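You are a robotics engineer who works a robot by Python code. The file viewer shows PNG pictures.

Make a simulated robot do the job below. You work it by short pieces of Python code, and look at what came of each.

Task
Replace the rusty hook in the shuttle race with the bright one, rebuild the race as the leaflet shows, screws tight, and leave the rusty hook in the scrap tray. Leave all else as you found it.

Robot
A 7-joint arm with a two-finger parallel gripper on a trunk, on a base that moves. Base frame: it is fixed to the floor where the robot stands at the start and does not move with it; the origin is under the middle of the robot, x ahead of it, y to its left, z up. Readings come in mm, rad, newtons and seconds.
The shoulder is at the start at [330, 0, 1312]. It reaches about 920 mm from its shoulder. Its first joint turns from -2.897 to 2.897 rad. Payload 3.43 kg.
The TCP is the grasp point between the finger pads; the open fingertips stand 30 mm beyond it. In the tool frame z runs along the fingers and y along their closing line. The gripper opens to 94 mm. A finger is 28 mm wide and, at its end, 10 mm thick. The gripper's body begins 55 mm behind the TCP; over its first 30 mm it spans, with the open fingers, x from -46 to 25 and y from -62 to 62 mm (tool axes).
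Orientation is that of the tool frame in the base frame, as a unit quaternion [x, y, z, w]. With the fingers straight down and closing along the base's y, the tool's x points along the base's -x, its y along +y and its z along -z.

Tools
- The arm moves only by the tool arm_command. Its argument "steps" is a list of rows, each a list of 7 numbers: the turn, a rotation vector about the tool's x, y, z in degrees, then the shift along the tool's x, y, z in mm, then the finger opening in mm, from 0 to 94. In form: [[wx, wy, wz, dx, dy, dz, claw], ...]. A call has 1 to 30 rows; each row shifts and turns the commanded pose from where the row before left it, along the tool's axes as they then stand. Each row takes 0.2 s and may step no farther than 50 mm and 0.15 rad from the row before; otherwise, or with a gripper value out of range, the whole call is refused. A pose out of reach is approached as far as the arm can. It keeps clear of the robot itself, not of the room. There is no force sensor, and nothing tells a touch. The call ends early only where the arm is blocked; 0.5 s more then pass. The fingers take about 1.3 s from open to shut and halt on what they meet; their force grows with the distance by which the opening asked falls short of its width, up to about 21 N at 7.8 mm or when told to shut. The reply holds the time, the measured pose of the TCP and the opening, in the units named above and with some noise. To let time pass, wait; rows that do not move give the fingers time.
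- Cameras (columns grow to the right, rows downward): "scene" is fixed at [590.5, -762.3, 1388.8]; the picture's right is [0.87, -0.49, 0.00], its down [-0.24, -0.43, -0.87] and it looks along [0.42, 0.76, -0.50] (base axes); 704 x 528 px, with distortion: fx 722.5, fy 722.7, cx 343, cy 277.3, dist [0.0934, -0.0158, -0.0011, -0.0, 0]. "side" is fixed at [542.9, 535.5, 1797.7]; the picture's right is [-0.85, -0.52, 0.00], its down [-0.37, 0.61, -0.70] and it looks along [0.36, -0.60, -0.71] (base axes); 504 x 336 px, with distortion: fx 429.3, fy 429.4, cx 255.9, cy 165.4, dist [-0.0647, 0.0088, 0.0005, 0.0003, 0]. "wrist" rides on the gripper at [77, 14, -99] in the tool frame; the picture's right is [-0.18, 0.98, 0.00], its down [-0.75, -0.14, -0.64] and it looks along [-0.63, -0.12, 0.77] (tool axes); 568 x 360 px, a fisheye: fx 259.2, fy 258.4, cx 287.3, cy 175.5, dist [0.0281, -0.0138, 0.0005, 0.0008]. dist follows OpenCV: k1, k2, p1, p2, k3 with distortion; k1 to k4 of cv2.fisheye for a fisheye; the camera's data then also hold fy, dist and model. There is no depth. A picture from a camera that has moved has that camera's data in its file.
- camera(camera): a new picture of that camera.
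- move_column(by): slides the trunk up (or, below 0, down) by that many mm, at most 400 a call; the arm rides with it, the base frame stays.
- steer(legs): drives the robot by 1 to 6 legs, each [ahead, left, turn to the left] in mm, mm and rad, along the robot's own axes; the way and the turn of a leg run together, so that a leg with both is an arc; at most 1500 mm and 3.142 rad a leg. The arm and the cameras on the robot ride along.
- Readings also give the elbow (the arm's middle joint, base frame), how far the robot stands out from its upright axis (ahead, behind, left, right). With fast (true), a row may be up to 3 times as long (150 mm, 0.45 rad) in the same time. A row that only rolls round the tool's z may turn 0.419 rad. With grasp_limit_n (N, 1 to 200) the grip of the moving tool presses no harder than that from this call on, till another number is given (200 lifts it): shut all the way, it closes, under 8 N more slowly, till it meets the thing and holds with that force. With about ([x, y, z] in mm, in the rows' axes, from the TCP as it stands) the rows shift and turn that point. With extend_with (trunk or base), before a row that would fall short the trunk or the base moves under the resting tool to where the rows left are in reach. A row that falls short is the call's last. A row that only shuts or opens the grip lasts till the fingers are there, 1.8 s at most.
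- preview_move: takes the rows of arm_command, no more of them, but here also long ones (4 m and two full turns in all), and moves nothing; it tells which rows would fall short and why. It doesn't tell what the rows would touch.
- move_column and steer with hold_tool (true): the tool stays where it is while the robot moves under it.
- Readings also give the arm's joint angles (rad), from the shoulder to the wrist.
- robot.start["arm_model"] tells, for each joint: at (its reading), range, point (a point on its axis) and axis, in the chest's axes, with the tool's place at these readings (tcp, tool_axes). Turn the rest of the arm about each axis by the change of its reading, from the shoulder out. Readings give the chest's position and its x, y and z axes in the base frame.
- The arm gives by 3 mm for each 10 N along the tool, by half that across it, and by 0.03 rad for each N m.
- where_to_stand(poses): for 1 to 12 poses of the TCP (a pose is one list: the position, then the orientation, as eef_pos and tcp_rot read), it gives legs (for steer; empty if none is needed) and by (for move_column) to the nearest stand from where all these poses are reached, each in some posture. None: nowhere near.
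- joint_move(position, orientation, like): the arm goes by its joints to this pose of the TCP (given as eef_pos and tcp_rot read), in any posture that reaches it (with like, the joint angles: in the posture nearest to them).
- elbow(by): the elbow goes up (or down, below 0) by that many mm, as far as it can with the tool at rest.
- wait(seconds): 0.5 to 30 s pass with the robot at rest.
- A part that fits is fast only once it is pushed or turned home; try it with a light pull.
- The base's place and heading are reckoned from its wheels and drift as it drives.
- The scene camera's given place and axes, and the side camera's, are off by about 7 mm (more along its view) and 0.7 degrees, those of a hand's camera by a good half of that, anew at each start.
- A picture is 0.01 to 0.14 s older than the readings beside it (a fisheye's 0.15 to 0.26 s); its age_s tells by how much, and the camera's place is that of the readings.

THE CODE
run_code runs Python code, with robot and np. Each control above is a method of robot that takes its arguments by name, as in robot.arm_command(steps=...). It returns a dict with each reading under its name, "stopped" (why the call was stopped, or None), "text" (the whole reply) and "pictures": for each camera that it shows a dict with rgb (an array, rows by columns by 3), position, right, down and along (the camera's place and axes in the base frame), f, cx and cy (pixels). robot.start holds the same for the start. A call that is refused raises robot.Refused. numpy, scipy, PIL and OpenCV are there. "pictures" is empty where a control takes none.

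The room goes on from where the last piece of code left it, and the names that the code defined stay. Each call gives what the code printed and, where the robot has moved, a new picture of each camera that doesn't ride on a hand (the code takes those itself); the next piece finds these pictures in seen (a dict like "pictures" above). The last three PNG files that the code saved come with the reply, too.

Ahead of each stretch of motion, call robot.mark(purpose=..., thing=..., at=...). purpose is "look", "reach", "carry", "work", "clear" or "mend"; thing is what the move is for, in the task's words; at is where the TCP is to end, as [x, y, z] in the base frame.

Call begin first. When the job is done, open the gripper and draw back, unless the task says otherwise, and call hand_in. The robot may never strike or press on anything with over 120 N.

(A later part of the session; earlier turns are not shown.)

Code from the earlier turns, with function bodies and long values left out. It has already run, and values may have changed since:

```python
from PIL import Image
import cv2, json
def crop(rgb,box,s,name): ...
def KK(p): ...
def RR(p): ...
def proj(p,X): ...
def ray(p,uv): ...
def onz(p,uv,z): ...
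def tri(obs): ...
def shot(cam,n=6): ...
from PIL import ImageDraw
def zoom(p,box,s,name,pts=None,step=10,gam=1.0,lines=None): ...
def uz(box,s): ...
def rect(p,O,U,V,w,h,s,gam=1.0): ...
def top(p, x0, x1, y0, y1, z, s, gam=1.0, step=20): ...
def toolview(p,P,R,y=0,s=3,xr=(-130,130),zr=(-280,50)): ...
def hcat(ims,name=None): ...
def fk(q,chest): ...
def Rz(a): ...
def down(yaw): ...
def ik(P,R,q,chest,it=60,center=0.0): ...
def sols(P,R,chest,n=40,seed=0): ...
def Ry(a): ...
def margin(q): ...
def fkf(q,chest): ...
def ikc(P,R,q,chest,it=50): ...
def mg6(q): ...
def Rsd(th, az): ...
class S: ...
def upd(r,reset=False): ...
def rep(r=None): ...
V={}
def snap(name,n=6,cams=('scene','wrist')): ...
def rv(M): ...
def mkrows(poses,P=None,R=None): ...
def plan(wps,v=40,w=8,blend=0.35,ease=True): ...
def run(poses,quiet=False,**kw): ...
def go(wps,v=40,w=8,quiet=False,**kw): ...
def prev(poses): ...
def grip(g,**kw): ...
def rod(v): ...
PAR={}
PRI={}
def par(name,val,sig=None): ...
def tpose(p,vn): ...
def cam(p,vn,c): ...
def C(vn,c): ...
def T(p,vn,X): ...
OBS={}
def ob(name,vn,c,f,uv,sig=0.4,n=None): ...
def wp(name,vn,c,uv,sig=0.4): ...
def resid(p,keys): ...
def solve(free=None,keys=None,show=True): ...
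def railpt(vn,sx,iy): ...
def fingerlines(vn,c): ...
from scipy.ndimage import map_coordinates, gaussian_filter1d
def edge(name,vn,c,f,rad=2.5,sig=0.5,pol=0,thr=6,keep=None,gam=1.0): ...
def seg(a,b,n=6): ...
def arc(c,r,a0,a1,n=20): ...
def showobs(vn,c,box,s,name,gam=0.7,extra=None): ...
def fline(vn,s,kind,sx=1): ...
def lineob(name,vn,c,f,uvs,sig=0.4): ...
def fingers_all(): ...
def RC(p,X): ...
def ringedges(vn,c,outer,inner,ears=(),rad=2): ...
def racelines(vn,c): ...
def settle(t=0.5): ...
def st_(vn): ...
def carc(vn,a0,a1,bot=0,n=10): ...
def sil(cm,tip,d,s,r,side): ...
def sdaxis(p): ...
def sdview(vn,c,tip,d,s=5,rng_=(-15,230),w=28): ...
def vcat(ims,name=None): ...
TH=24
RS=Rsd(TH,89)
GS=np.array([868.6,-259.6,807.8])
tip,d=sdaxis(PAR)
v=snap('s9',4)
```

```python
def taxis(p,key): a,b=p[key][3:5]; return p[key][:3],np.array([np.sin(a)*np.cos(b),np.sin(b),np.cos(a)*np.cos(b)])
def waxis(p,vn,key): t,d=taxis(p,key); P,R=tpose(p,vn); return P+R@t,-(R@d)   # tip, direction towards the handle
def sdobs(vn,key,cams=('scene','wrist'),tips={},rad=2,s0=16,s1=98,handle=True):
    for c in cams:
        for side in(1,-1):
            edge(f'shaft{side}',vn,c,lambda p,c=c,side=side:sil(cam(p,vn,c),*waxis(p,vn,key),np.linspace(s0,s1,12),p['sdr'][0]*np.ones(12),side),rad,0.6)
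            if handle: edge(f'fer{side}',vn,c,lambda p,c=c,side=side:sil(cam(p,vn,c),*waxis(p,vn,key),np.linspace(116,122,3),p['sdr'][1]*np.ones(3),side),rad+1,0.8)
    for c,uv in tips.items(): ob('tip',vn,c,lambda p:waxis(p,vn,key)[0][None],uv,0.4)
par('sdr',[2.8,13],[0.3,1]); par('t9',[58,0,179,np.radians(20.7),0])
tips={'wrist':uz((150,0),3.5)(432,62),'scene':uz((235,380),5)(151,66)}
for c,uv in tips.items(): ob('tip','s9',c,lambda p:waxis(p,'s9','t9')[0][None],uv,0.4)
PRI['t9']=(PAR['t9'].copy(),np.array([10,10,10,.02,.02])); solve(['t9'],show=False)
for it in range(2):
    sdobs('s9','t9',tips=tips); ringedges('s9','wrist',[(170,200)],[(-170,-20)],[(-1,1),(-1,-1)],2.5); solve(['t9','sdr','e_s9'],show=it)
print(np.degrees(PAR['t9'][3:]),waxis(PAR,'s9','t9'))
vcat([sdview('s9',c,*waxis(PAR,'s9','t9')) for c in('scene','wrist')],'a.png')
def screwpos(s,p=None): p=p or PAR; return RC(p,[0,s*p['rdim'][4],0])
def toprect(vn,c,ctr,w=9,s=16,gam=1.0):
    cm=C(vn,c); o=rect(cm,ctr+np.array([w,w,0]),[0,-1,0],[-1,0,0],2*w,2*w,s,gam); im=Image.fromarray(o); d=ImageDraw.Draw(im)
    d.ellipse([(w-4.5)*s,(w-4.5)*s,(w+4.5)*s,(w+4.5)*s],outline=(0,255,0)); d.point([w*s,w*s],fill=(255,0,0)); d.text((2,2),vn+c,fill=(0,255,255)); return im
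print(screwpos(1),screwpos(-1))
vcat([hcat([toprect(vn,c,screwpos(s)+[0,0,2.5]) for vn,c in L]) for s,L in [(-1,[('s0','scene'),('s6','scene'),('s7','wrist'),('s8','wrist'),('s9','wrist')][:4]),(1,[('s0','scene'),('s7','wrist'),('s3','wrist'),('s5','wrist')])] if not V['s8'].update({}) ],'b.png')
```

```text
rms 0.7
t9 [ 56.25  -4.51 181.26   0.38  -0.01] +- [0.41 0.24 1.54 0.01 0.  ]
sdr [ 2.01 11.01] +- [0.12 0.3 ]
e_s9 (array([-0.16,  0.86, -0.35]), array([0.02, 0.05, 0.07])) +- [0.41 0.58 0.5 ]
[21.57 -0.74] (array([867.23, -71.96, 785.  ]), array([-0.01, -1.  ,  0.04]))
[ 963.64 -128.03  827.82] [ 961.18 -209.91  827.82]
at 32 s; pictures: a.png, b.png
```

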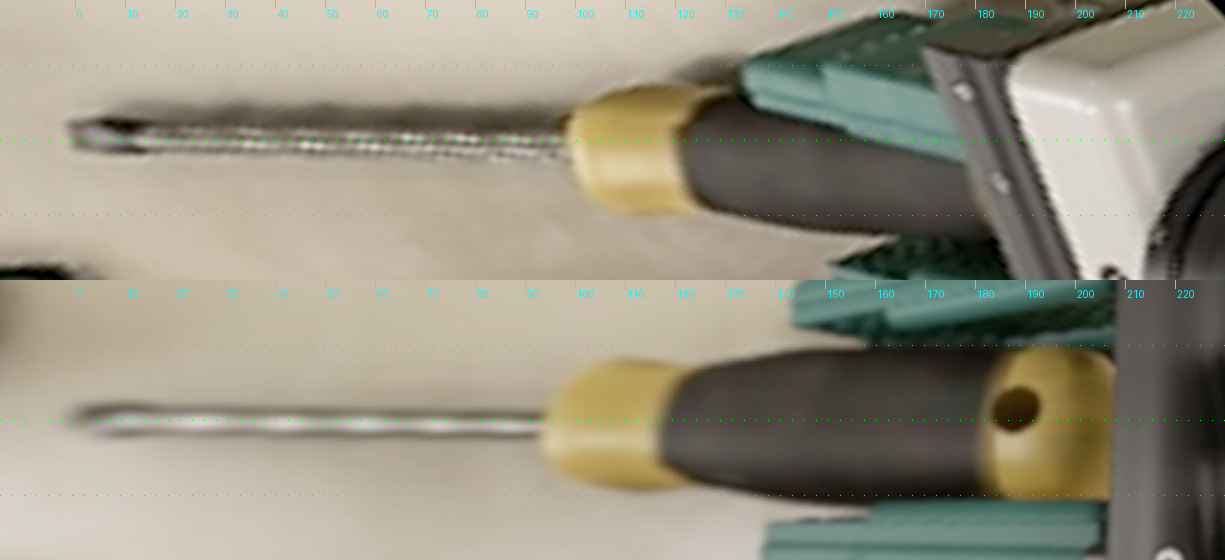

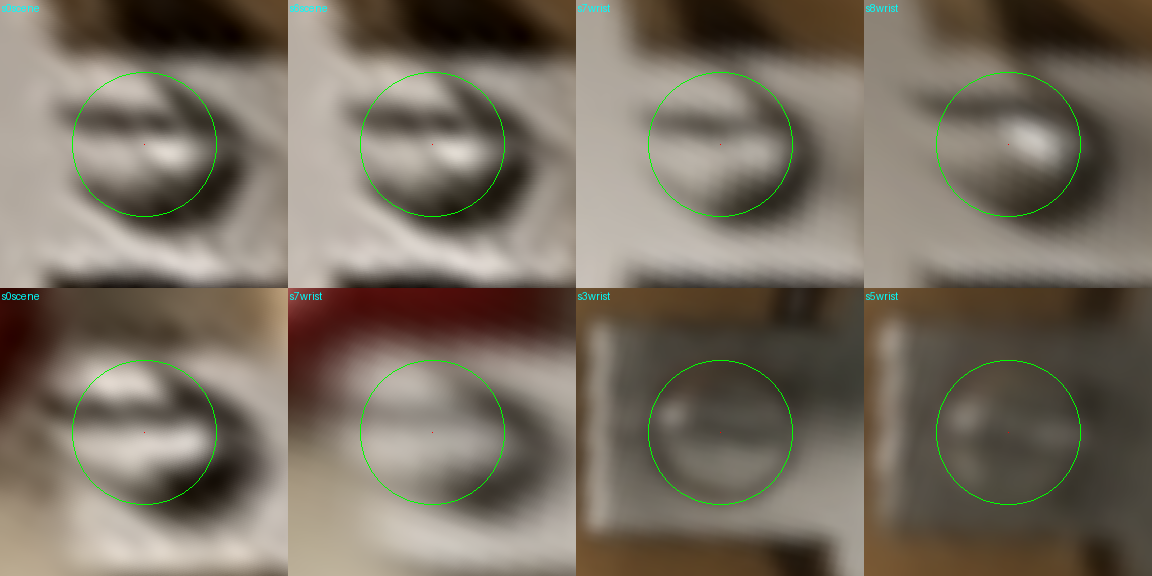

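```python
def Ral(key):
    d=taxis(PAR,key)[1]; ax=np.cross([0,0,1.],d); return rod(ax/np.linalg.norm(ax)*np.arccos(d[2]))
def Rv(psi,key): return down(psi)@Ral(key).T
def tipplan(wps,key,v=20,w=8,**kw):
    t=taxis(PAR,key)[0]; P0_=S.Pc; S.Pc=S.Pc+S.Rc@t
    try: ps=plan(wps,v,w,**kw)
    finally: S.Pc=P0_
    return [(P-R@t,R,g) for P,R,g in ps]
def simq(ps,every=3):
    ch=np.array(S.r['chest position']); q=S.q.copy()
    for i,(P,R,g) in enumerate(ps):
        q,e=ik(P,R,q,ch); O,J=fkf(q,ch)[2:]
        if i%every==0 or i==len(ps)-1 or e>1e-3: print(i,P.round(),q,round(e,3),O[3].round(),(O[5]-100*J[5]).round())
def cone(tip,p0,p1,key,step=8,dz=0,g=0):
    n=int(np.ceil(abs(p1-p0)/step)); t=taxis(PAR,key)[0]
    return [(np.array(tip)+[0,0,dz*s]-Rv(p0+(p1-p0)*s,key)@t,Rv(p0+(p1-p0)*s,key),g) for s in np.arange(1,n+1)/n]
PAR['t9'][4]=np.radians(-1.0)
tip0=S.Pc+S.Rc@PAR['t9'][:3]; print(tip0)
S1=screwpos(-1); S2=screwpos(1)
wps=[(tip0+[0,-3,22],Rsd(TH+8,89),0),([885,-110,850],Rsd(TH+45,86),0),([935,-180,862],Rz(-40)@Rsd(TH+78,89),0),(S1+[0,0,22],Rv(-182,'t9'),0)]
ps=tipplan(wps,'t9'); print(len(ps),np.abs(np.array(mkrows(ps))).max(0)); simq(ps,2); prev(ps)
cs=cone(S1+[0,0,2],-182,178,'t9',step=30)
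print(robot.preview_move(steps=mkrows(ps[1::2]+[ps[-1]]+cs))['text'])
```

```text
[867.38 -70.58 785.46]
20 [ 2.12  7.87  7.53 32.64  6.09 17.84  0.  ]
0 [ 869. -259.  823.] [ 0.15  0.96  2.09  0.89 -1.04 -1.91  0.22] 0.0 [ 832. -218. 1155.] [ 963. -434.  934.]
2 [ 871. -256.  893.] [-0.12  1.14  2.07  1.39 -1.09 -1.9   0.1 ] 0.0 [ 876. -136. 1210.] [ 967. -408. 1034.]
4 [ 876. -245.  955.] [-0.35  1.27  2.    1.73 -1.12 -1.8   0.1 ] 0.0 [ 885.  -55. 1257.] [ 971. -355. 1131.]
6 [ 882. -227. 1003.] [-0.58  1.36  1.92  1.94 -1.17 -1.66  0.24] 0.0 [ 866.   23. 1291.] [ 976. -283. 1204.]
8 [ 890. -219. 1026.] [-0.72  1.4   1.88  2.   -1.24 -1.52  0.55] 0.0 [ 843.   68. 1307.] [ 987. -227. 1232.]
10 [ 906. -207. 1042.] [-0.84  1.41  1.84  1.96 -1.37 -1.4   0.95] 0.0 [ 815.  104. 1311.] [1009. -163. 1241.]
12 [ 928. -197. 1050.] [-0.9   1.38  1.81  1.84 -1.53 -1.36  1.38] 0.0 [ 799.  118. 1304.] [1037. -109. 1230.]
14 [ 942. -199. 1047.] [-0.84  1.38  1.81  1.72 -1.61 -1.41  1.71] 0.0 [ 814.  102. 1302.] [1063. -110. 1219.]
16 [ 957. -204. 1044.] [-0.76  1.38  1.81  1.59 -1.66 -1.48  2.02] 0.0 [ 834.   79. 1302.] [1089. -121. 1210.]
18 [ 972. -210. 1040.] [-0.67  1.38  1.81  1.47 -1.68 -1.55  2.32] 0.0 [ 853.   51. 1303.] [1114. -138. 1204.]
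19 [ 975. -212. 1039.] [-0.65  1.38  1.81  1.45 -1.69 -1.57  2.37] 0.0 [ 856.   46. 1303.] [1118. -141. 1203.]
every row is in reach
would fall short: row 22, 23 (row 22: joint 6, 7 at its end (1 is at the shoulder); short by 7.0 mm and 0.524 rad; another posture of the arm reaches the last pose; with extend_with the robot looks for a place from which the rows are in reach)
at 32 s; pictures: scene, side
```

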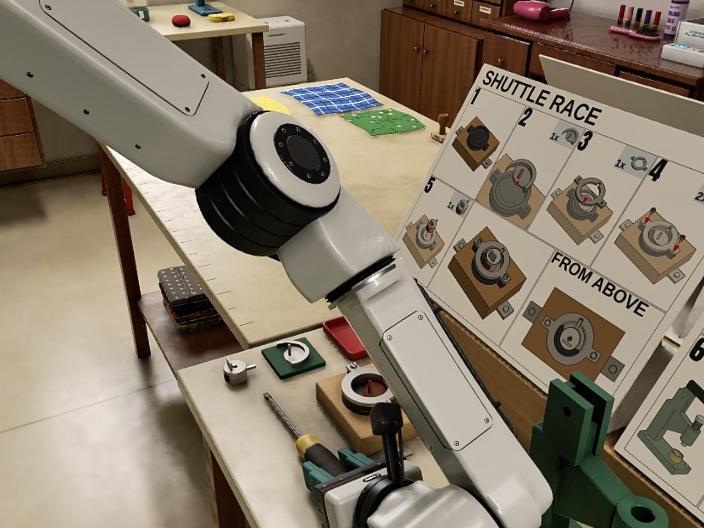

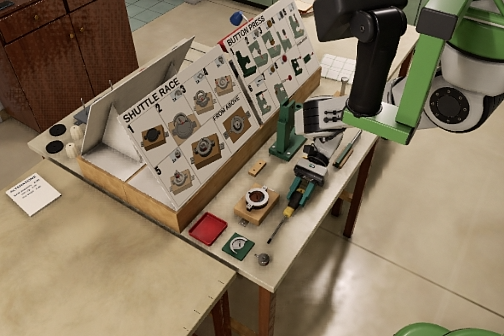

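```python
robot.mark(purpose='carry',thing='screwdriver, to the near screw',at=ps[-1][0].round().tolist())
run(ps); settle()
v=snap('d1',8); par('e_d1',np.zeros(6),[1,1,1,.004,.004,.004])
def tipview(vn,key,name='a.png',ctr=None):
    tip,d=waxis(PAR,vn,key); ims=[]
    for c,w,s in (('scene',22,15),('wrist',22,15)):
        cm=C(vn,c); u=proj(cm,tip if ctr is None else ctr)[0].round().astype(int); box=(u[0]-w,u[1]-w,u[0]+w,u[1]+w)
        ims.append(zoom(V[vn][c],box,s,None,pts=proj(cm,[tip,tip+10*d,tip+20*d]),gam=0.8,step=5))
    return hcat(ims,name)
tipview('d1','t9')
vcat([sdview('d1',c,*waxis(PAR,'d1','t9')) for c in('scene','wrist')],'b.png')
zoom(v['wrist'],(150,0,450,240),3.5,'c.png',gam=0.8,lines=racelines('d1','wrist'))
```

```text
t 36.3 stopped None P [ 975.8 -211.7 1039.9] dP [ 0.33 -0.13  0.78] dR [ 0.07 -0.27  0.01] g 33.2 q [-0.65  1.39  1.82  1.45 -1.7  -1.55  2.37] elb [859.5, 44.7, 1306.5] chest [545.6, -143.5, 1381.4]
t 36.8 stopped None P [ 975.5 -211.7 1039.9] dP [ 0.03 -0.13  0.78] dR [ 0.09 -0.38  0.12] g 33.2 q [-0.65  1.39  1.82  1.46 -1.7  -1.55  2.36] elb [859.5, 44.7, 1306.5] chest [545.5, -143.6, 1381.4]
at 37 s; pictures: scene, side, a.png, b.png, c.png
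```

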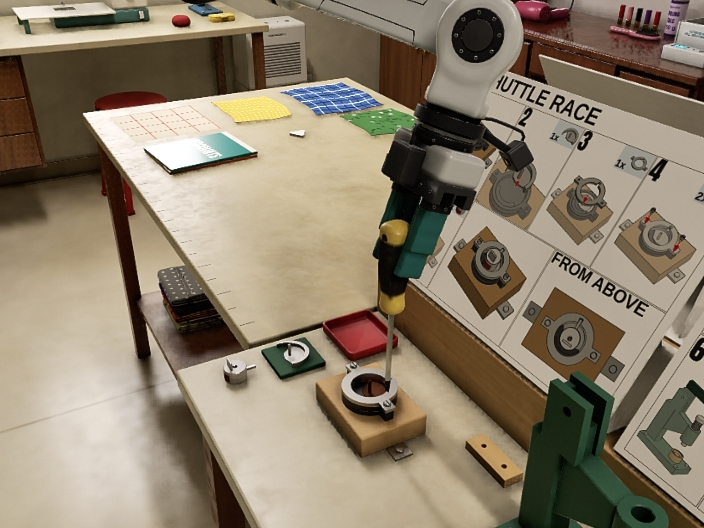

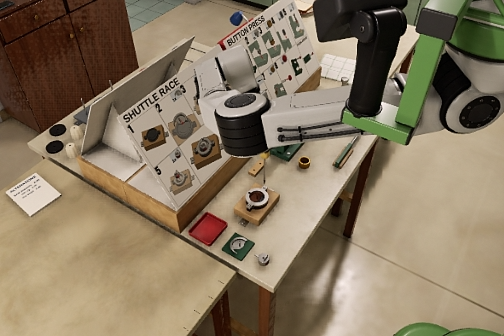

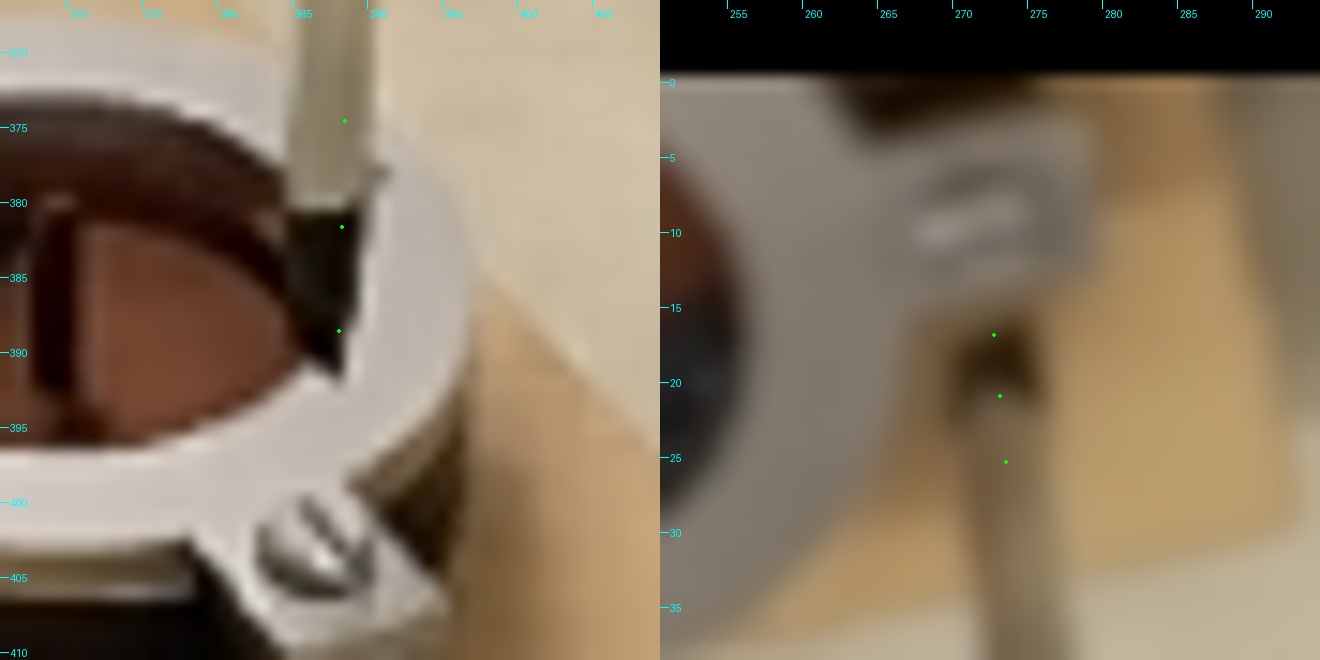

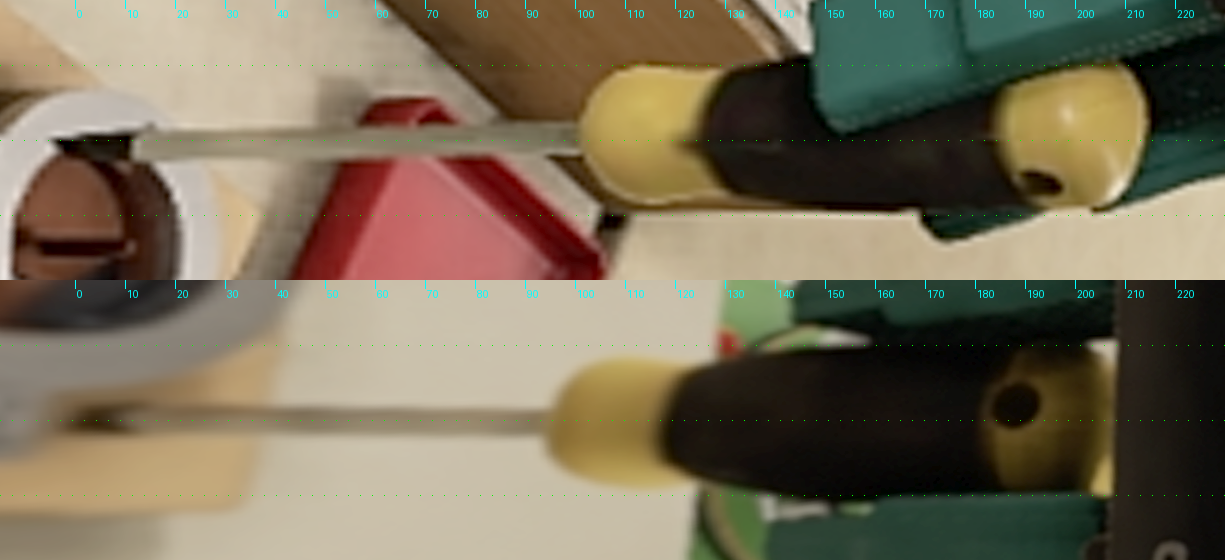

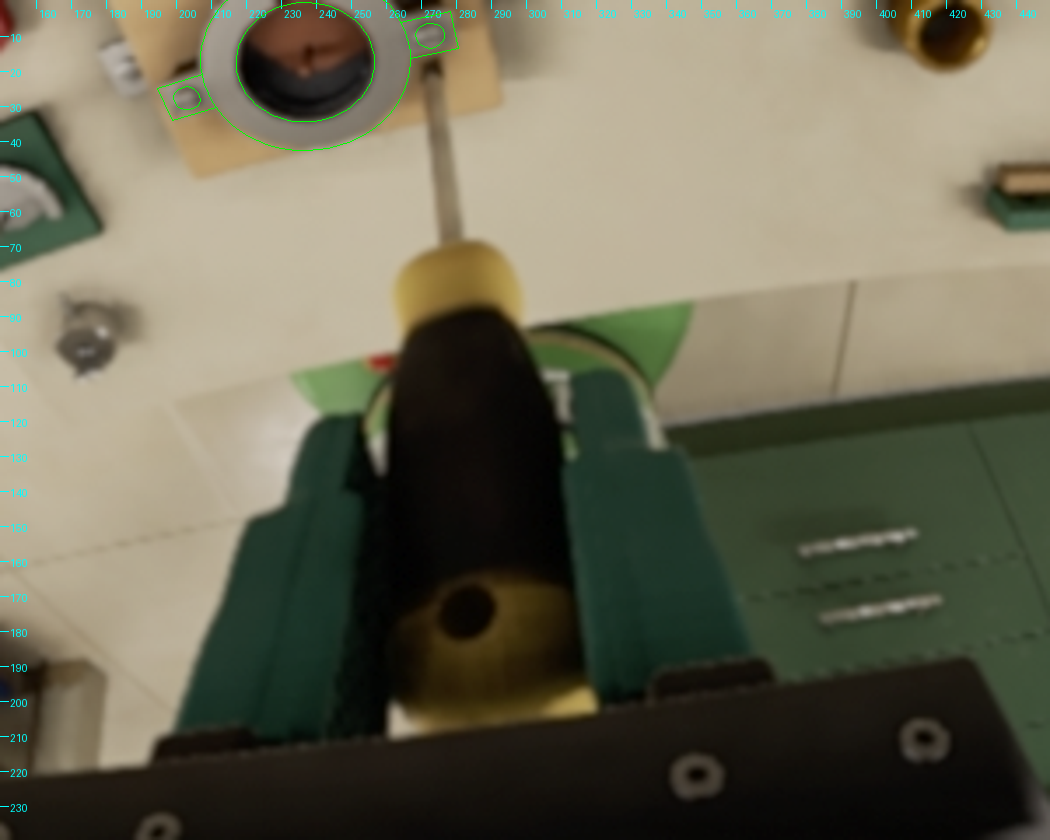

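```python
for k in list(OBS):
    if k[1]=='s9' and k[2]=='scene' and k[0][:3] in('sha','fer'): del OBS[k]
par('t9',PAR['t9']); par('sdr',[3,13],[0.3,1])
OBS[('tip','s9','scene')]=OBS[('tip','s9','scene')][:3]+(np.array([uz((235,380),5)(151,65)]),None,0.5)
def ringauto(vn,c='wrist',skip=None,rad=2.0):
    cm=C(vn,c); ctr=PAR['race'][:3]; az=np.degrees(np.arctan2(*(cm['position']-ctr)[1::-1]))-np.degrees(PAR['race'][3])
    a=np.arange(0,360,9.); dif=lambda a,b:np.abs((a-b+180)%360-180)
    def pts(p,r): return RC(p,np.c_[r*np.cos(np.radians(a)),r*np.sin(np.radians(a)),0*a])
    ko=(dif(a,90)>18)&(dif(a,270)>18)&(dif(a,az)>80); ki=(dif(a,0)>14)&(dif(a,az)<85)
    if skip is not None:
        for k,r in((ko,PAR['rdim'][0]),(ki,PAR['rdim'][1])): k&=~skip(proj(cm,pts(PAR,r)))
    edge('ro0',vn,c,lambda p:pts(p,p['rdim'][0]),rad,0.5,keep=ko,thr=4); edge('ri0',vn,c,lambda p:pts(p,p['rdim'][1]),rad,0.5,keep=ki,thr=4)
for it in range(3):
    sdobs('d1','t9',tips={'scene':[387.0,391.1]},rad=2.5 if it==0 else 1.5,s0=20)
    ringedges('d1','wrist',[(110,250)],[(100,260),(-50,-20)],[(-1,1),(-1,-1),(1,-1)],2)
    A=uz((150,0),3.5); wp('blk-+','d1','wrist',A(199,179),0.7); wp('blk--','d1','wrist',A(503,104),0.7); wp('felt--','d1','wrist',A(103,232),0.7)
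    solve(['t9','sdr','e_s9','e_d1'],show=it==2)
st_('d1'); print(np.degrees(PAR['t9'][3:]),waxis(PAR,'d1','t9'),S1)
tipview('d1','t9'); vcat([sdview('d1',c,*waxis(PAR,'d1','t9')) for c in('scene','wrist')],'b.png')
hcat([toprect('d1',c,S1+[0,0,3.5]) for c in('scene','wrist')]+[toprect('d1',c,S2+[0,0,3.5]) for c in('scene','wrist')],'c.png')
```

```text
rms 0.75
t9 [ 56.45  -5.09 184.14   0.36  -0.03] +- [0.37 0.21 0.93 0.01 0.  ]
sdr [ 2.71 12.46] +- [0.08 0.21]
e_s9 (array([-0.04,  0.79, -0.35]), array([-0.09, -0.01,  0.11])) +- [0.42 0.58 0.5 ]
e_d1 (array([-0.42, -0.16, -0.28]), array([ 0.08,  0.1 , -0.09])) +- [0.69 0.63 0.78]
d1 true [ 975.08 -211.86 1039.62] true-cmd [-0.38 -0.29  0.5 ] [ 0.17 -0.28  0.03] true-read [-0.42 -0.16 -0.28]
[20.62 -1.58] (array([ 960.89, -209.1 ,  847.5 ]), array([ 0.01, -0.01,  1.  ])) [ 961.18 -209.91  827.82]
at 37 s; pictures: a.png, b.png, c.png
```

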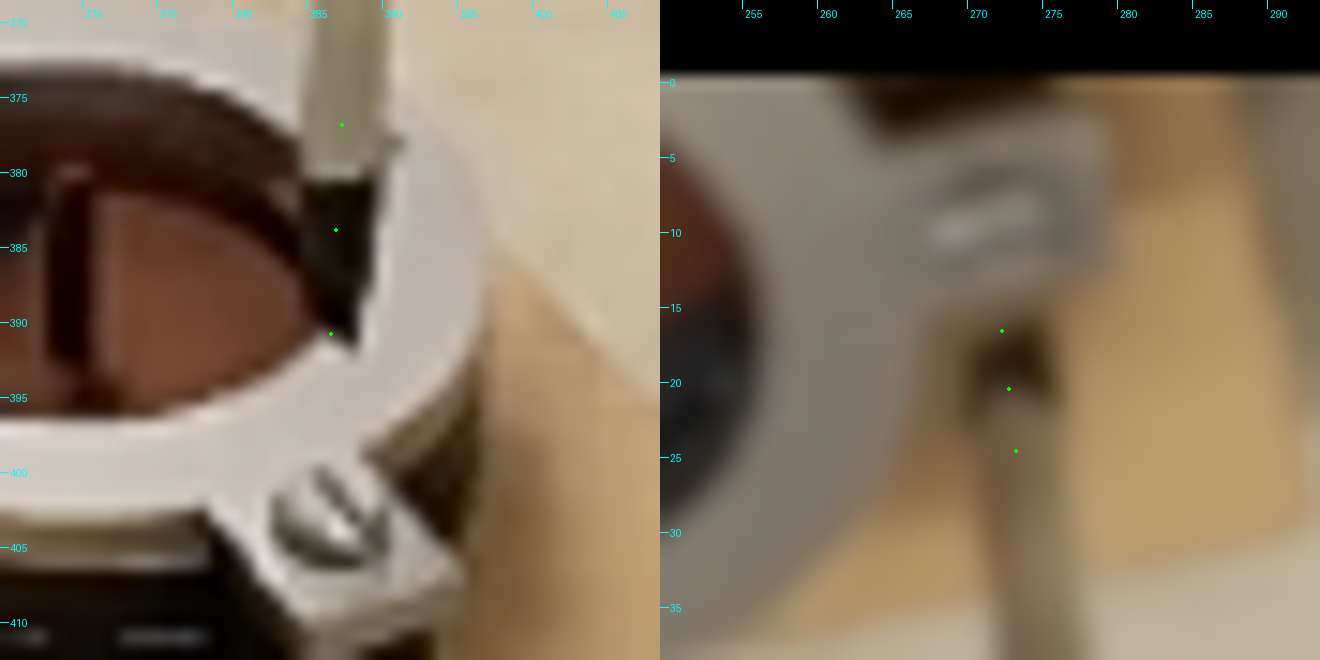

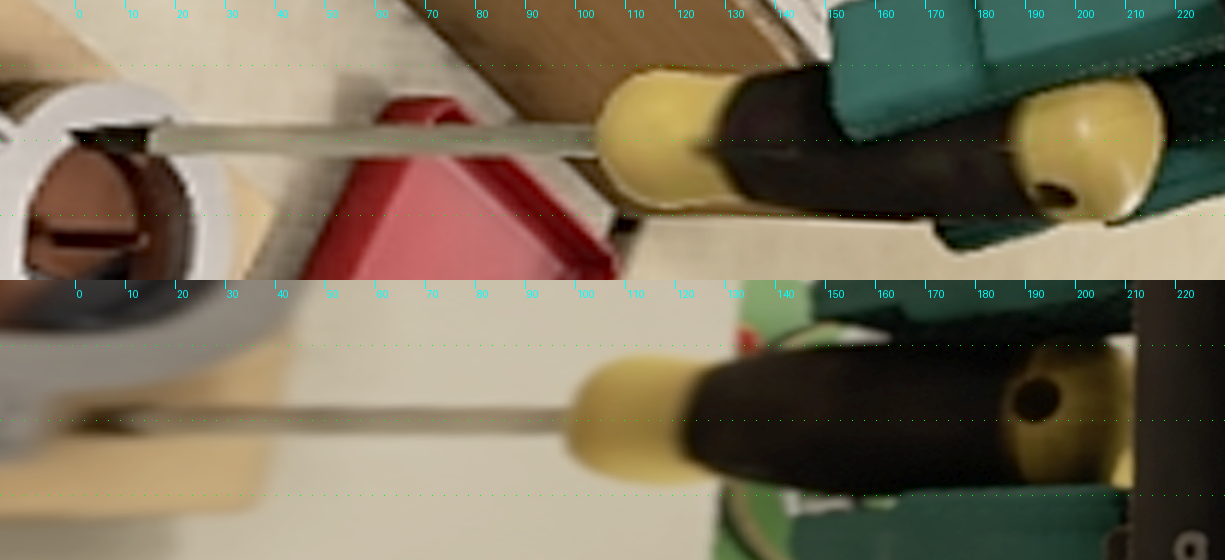

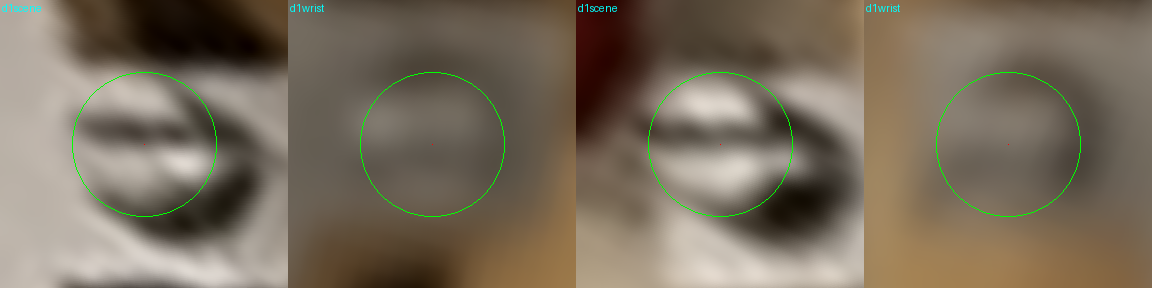

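```python
KEY='t9'
def tipcmd(): return S.Pc+S.Rc@PAR[KEY][:3]
def tipread(): return S.P+S.R@PAR[KEY][:3]
def tipto(tip,psi,v=8,w=8,quiet=False): return run(tipplan([(tip,Rv(psi,KEY),0)],KEY,v,w),quiet)
OFF=waxis(PAR,'d1',KEY)[0]-tipcmd(); print('off',OFF)
robot.mark(purpose='work',thing='unscrew the near screw',at=(S1+[0,0,2]-Rv(-182,KEY)@PAR[KEY][:3]).round().tolist())
tipto(S1+[0,0,5.5]-OFF,-182); settle()
def look(vn,ctr,n=8,name='a.png',fit=True):
    v=snap(vn,n); par('e_'+vn,np.zeros(6),[1,1,1,.005,.005,.005])
    if fit:
        for it in range(2):
            sdobs(vn,KEY,cams=('scene',),rad=2.5 if it==0 else 1.5,s0=22)
            tipuv=proj(C(vn,'wrist'),waxis(PAR,vn,KEY)[0])[0]
            ringauto(vn,skip=lambda uv:(np.abs(uv[:,0]-tipuv[0]-0.1*(uv[:,1]-tipuv[1]))<6)&(uv[:,1]>tipuv[1]-3),rad=2.5 if it==0 else 1.5)
            solve(['e_'+vn],[k for k in OBS if k[1]==vn],show=False)
    t,d=waxis(PAR,vn,KEY); print(vn,'tip fit',t,'rel',t-ctr,'| read rel',tipread()-ctr,'| cmd rel',tipcmd()-ctr)
    tipview(vn,KEY,name,ctr+[0,0,5]); return t
t=look('d2',S1)
```

```text
off [0.57 0.26 0.43]
t 38.0 stopped None P [ 973.  -210.7 1025.3] dP [ 0.39 -0.39  0.12] dR [ 0.1  -0.02  0.  ] g 33.2 q [-0.66  1.37  1.83  1.46 -1.67 -1.53  2.37] elb [854.1, 49.0, 1297.2] chest [545.6, -143.5, 1381.4]
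t 38.5 stopped None P [ 972.9 -210.8 1025.4] dP [ 0.29 -0.49  0.22] dR [ 0.1  -0.02  0.  ] g 32.6 q [-0.66  1.37  1.83  1.46 -1.67 -1.53  2.37] elb [851.8, 49.8, 1299.6] chest [545.6, -143.5, 1381.4]
d2 tip fit [ 960.54 -210.48  833.02] rel [-0.64 -0.57  5.2 ] | read rel [-0.21 -0.4   5.29] | cmd rel [-0.57 -0.26  5.07]
at 39 s; pictures: scene, side, a.png
```

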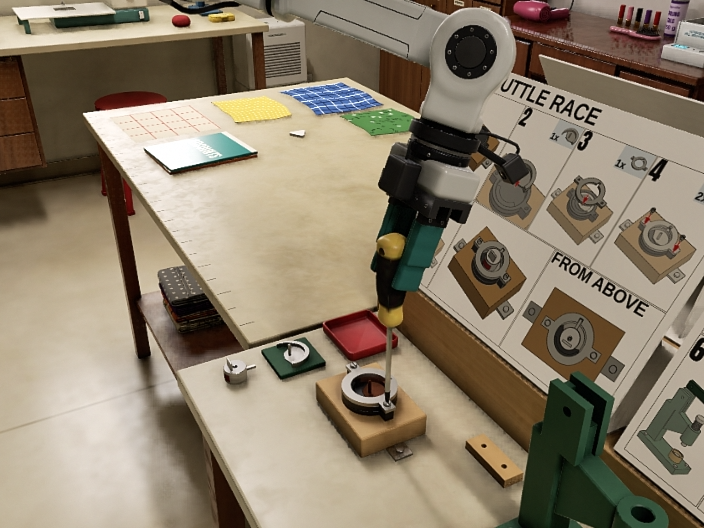

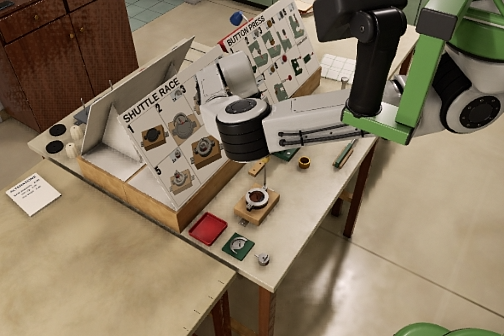

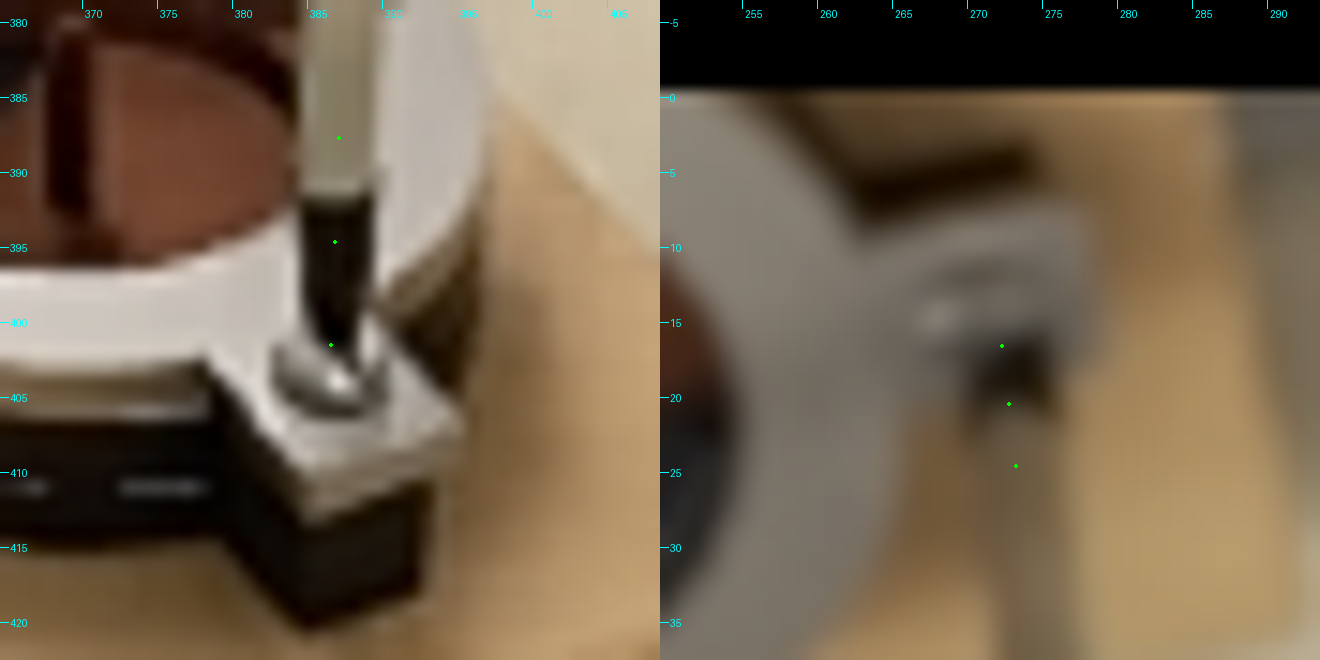

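```python
def band(vn):
    cm=C(vn,'scene'); t,d=waxis(PAR,vn,KEY); u,v=proj(cm,t+14*d)[0]; img=V[vn]['scene']['rgb'].astype(float).mean(2)
    vs=np.arange(v-5,v+6,0.05); pr=np.mean([map_coordinates(img,[vs,np.full_like(vs,u+o)],order=1) for o in(-.8,0,.8)],0)
    g=gaussian_filter1d(pr,10,order=1); vb=vs[np.argmin(g)]
    # lateral centre of the shaft a little higher
    us=np.arange(u-6,u+6,0.05); return vb
for vn in('d1','d2'):
    cm=C(vn,'scene'); t,d=waxis(PAR,vn,KEY); vb=band(vn); ss=np.linspace(8,20,121); print(vn,vb,ss[np.argmin(np.abs(proj(cm,t+ss[:,None]*d)[:,1]-vb))])
c0=tipcmd()+[0.7,0.6,0]
run(tipplan([(c0+[0,0,-1],None,0,2),(c0+[0,0,-5.0],None,0,2)],KEY)); settle()
t=look('d3',S1); print(band('d3'))
```

```text
d1 380.5558205574176 14.7
d2 391.67158715072435 14.3
t 39.6 stopped None P [ 975.2 -210.7 1023.5] dP [ 1.89 -0.99  3.32] dR [0.24 0.45 0.09] g 32.6 q [-0.66  1.36  1.83  1.44 -1.67 -1.53  2.38] elb [853.8, 47.1, 1295.9] chest [545.3, -143.5, 1381.7]
t 40.1 stopped None P [ 975.2 -210.8 1023.5] dP [ 1.89 -1.09  3.32] dR [0.15 0.45 0.22] g 32.6 q [-0.66  1.36  1.83  1.44 -1.67 -1.53  2.38] elb [853.8, 47.1, 1295.9] chest [545.3, -143.5, 1381.5]
d3 tip fit [ 960.94 -210.18  831.51] rel [-0.24 -0.27  3.69] | read rel [ 0.5  -0.29  3.49] | cmd rel [0.13 0.34 0.07]
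392.4842461904909
at 40 s; pictures: scene, side, a.png
```

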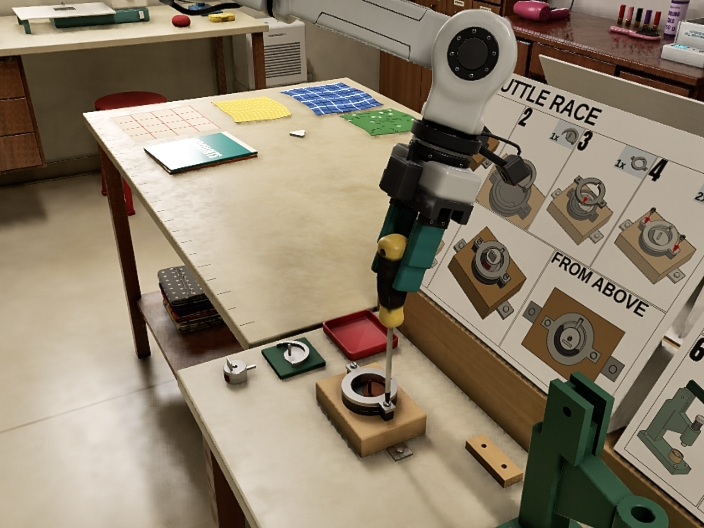

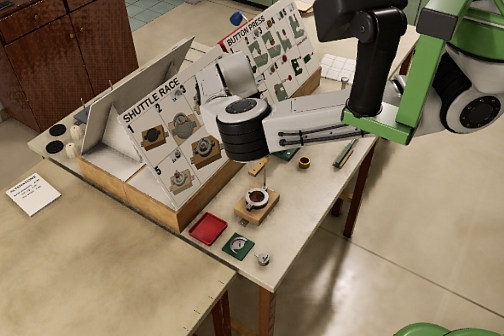

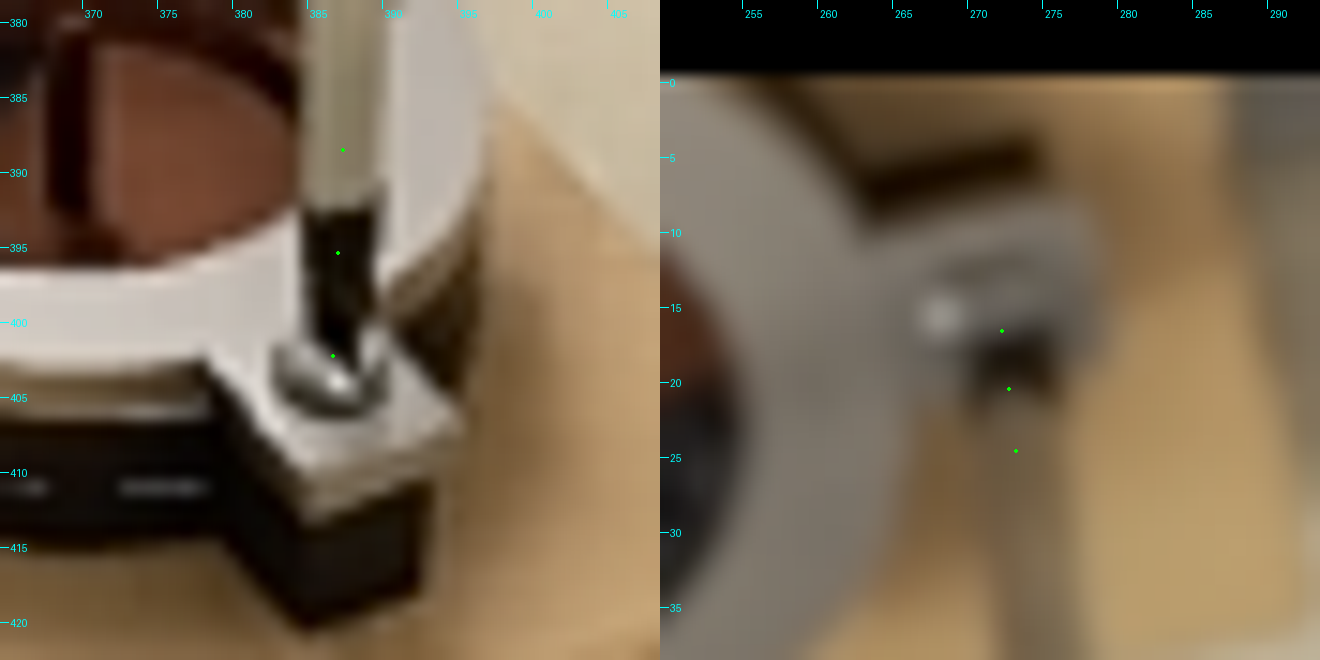

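```python
def sharp(rgb,s=1.2,a=1.5):
    f=rgb.astype(np.float32); return np.clip(f+a*(f-cv2.GaussianBlur(f,(0,0),s)),0,255).astype(np.uint8)
def headview(vn,c,ctr,w=11,s=18,hs=(0,),r=4.5,sh=1.0,norm=True):
    cm=C(vn,c); u=proj(cm,ctr+[0,0,2])[0].round().astype(int); box=(u[0]-w,u[1]-w,u[0]+w,u[1]+w); rgb=sharp(V[vn][c]['rgb'],1.3,sh if c=='wrist' else 0)
    if norm:
        pt=rgb[max(box[1],0):box[3],box[0]:box[2]]; lo,hi=np.percentile(pt,[1,99.5]); rgb=np.clip((rgb.astype(float)-lo)*255/(hi-lo),0,255).astype(np.uint8)
    im=zoom({'rgb':rgb},box,s,None,lines=[proj(cm,arc(ctr+[0,0,h],r,0,360,30)) for h in hs],step=0); ImageDraw.Draw(im).text((2,2),vn+c,fill=(0,255,255)); return im
vcat([hcat([headview(vn,c,S1,hs=hs) for vn,c in[('s0','scene'),('s7','wrist'),('s9','wrist')]]) for hs in((),(0,4))],'a.png')
vcat([hcat([headview(vn,c,S2,hs=hs) for vn,c in[('s0','scene'),('s3','wrist'),('s5','wrist')]]) for hs in((),(0,4))],'b.png')
vcat([hcat([headview(vn,c,S1,hs=(),w=9,s=22) for vn in('d1','d2','d3')]) for c in('scene','wrist')],'c.png')
```

```text
at 40 s; pictures: a.png, b.png, c.png
```

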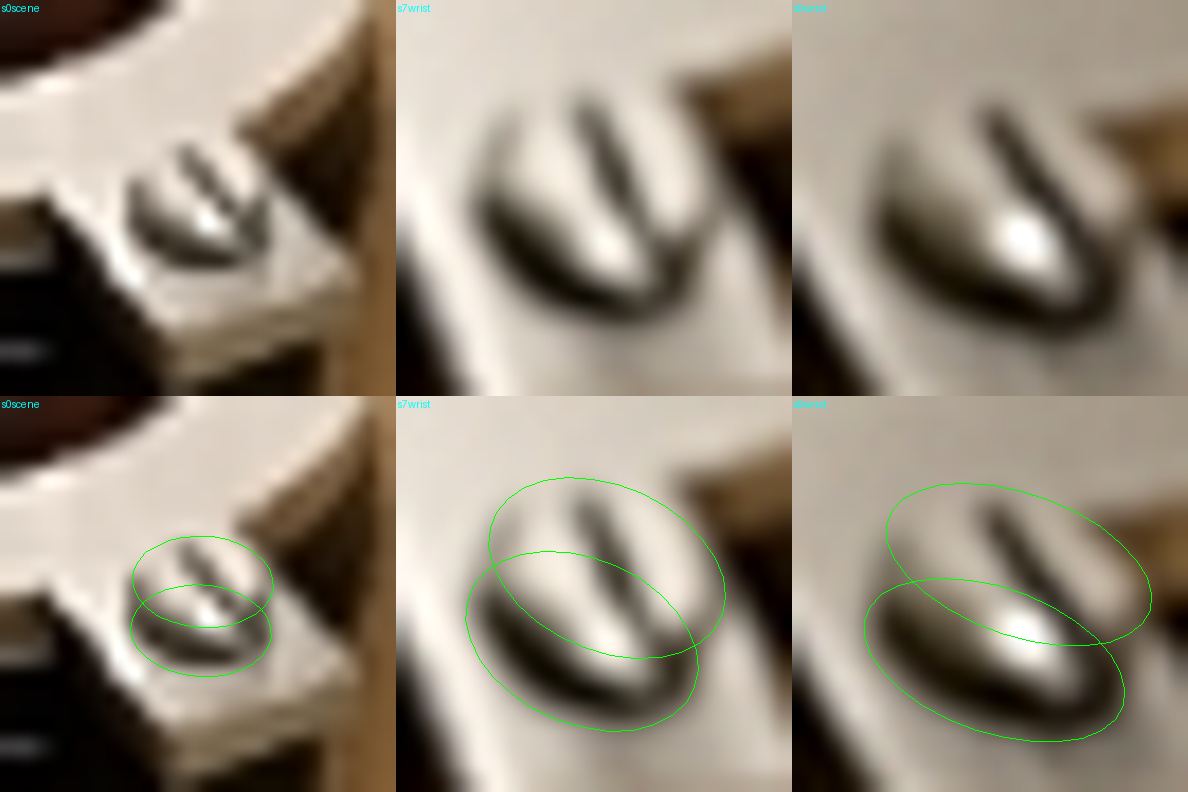

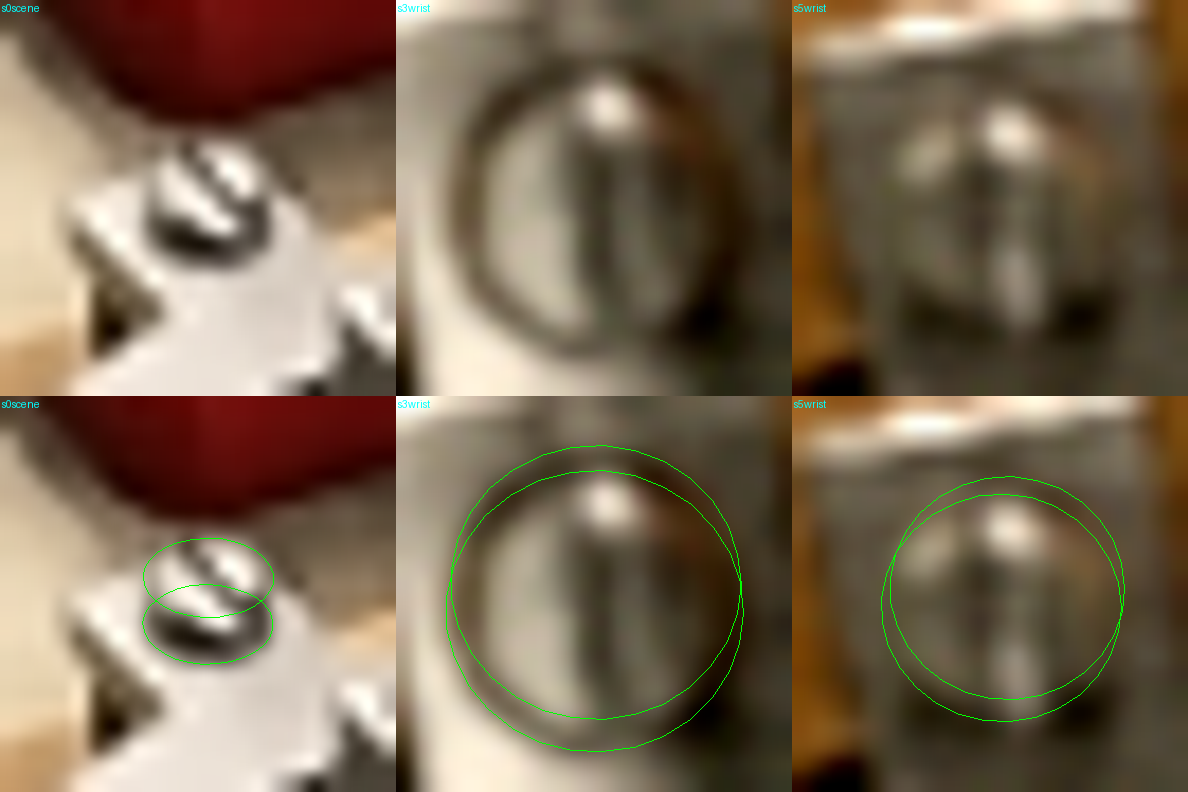

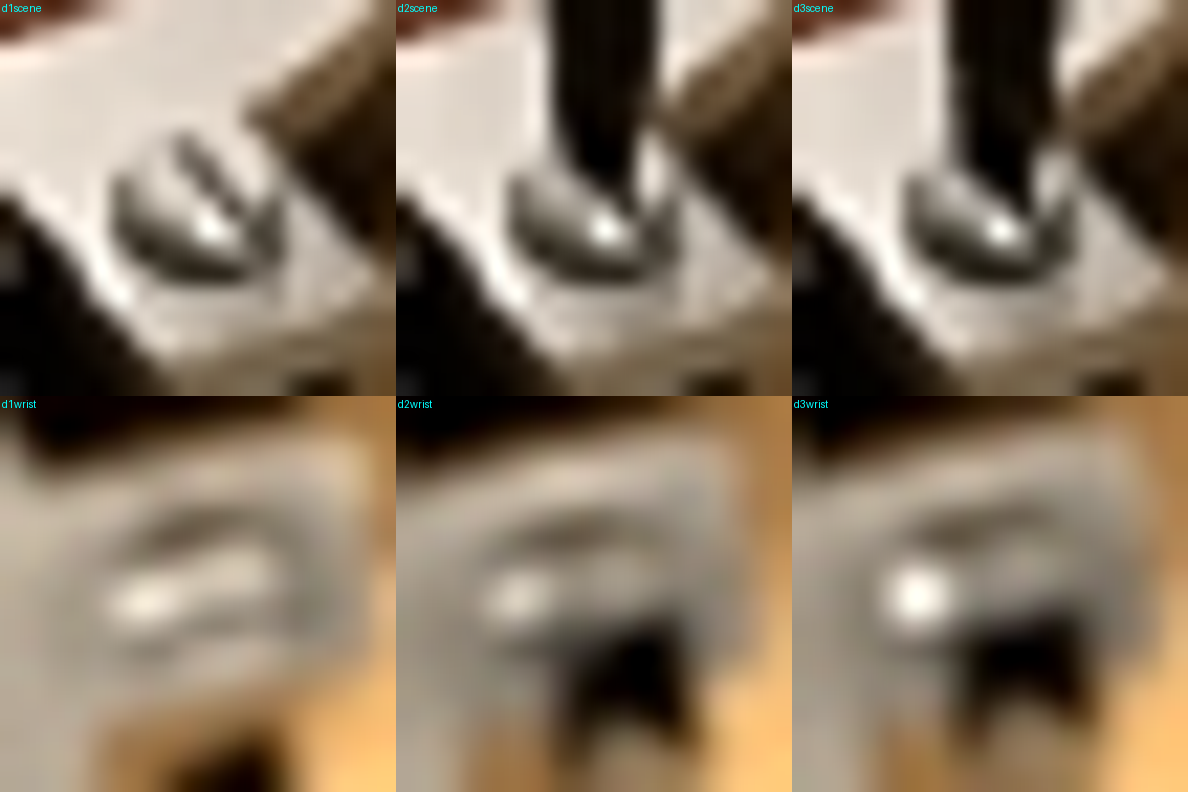

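```python
c0=tipcmd()+[0,0,0.5]
run(cone(c0,-182,-190,KEY,4)+cone(c0,-190,-157,KEY,4)); settle()
t=look('d4',S1)
def bandz(vn):
    cm=C(vn,'scene'); t,d=waxis(PAR,vn,KEY); vb=band(vn); ss=np.linspace(5,25,401); return t[2]+ss[np.argmin(np.abs(proj(cm,t+ss[:,None]*d)[:,1]-vb))]-14.4-S1[2]
print([bandz(v) for v in('d2','d3','d4')])
vcat([hcat([headview(vn,c,S1,hs=(),w=9,s=22) for vn in('d1','d3','d4')]) for c in('scene','wrist')],'c.png')
```

```text
t 42.8 stopped None P [ 973.4 -205.3 1023.5] dP [ 1.15 -0.68  2.82] dR [-0.04  0.41 -0.02] g 33.1 q [-0.76  1.32  1.81  1.49 -1.69 -1.44  2.02] elb [832.8, 74.6, 1281.0] chest [545.6, -143.1, 1382.4]
t 43.3 stopped None P [ 973.3 -205.3 1023.5] dP [ 1.05 -0.68  2.82] dR [-0.15  0.39  0.  ] g 33.1 q [-0.76  1.32  1.81  1.49 -1.69 -1.44  2.02] elb [833.1, 79.9, 1284.5] chest [545.5, -143.0, 1382.4]
d4 tip fit [ 961.52 -209.78  831.77] rel [0.34 0.13 3.95] | read rel [-0.13 -0.85  3.48] | cmd rel [0.13 0.34 0.57]
[np.float64(5.097311570755778), np.float64(3.490042288651921), np.float64(2.8955464696281297)]
at 43 s; pictures: scene, side, a.png, c.png
```

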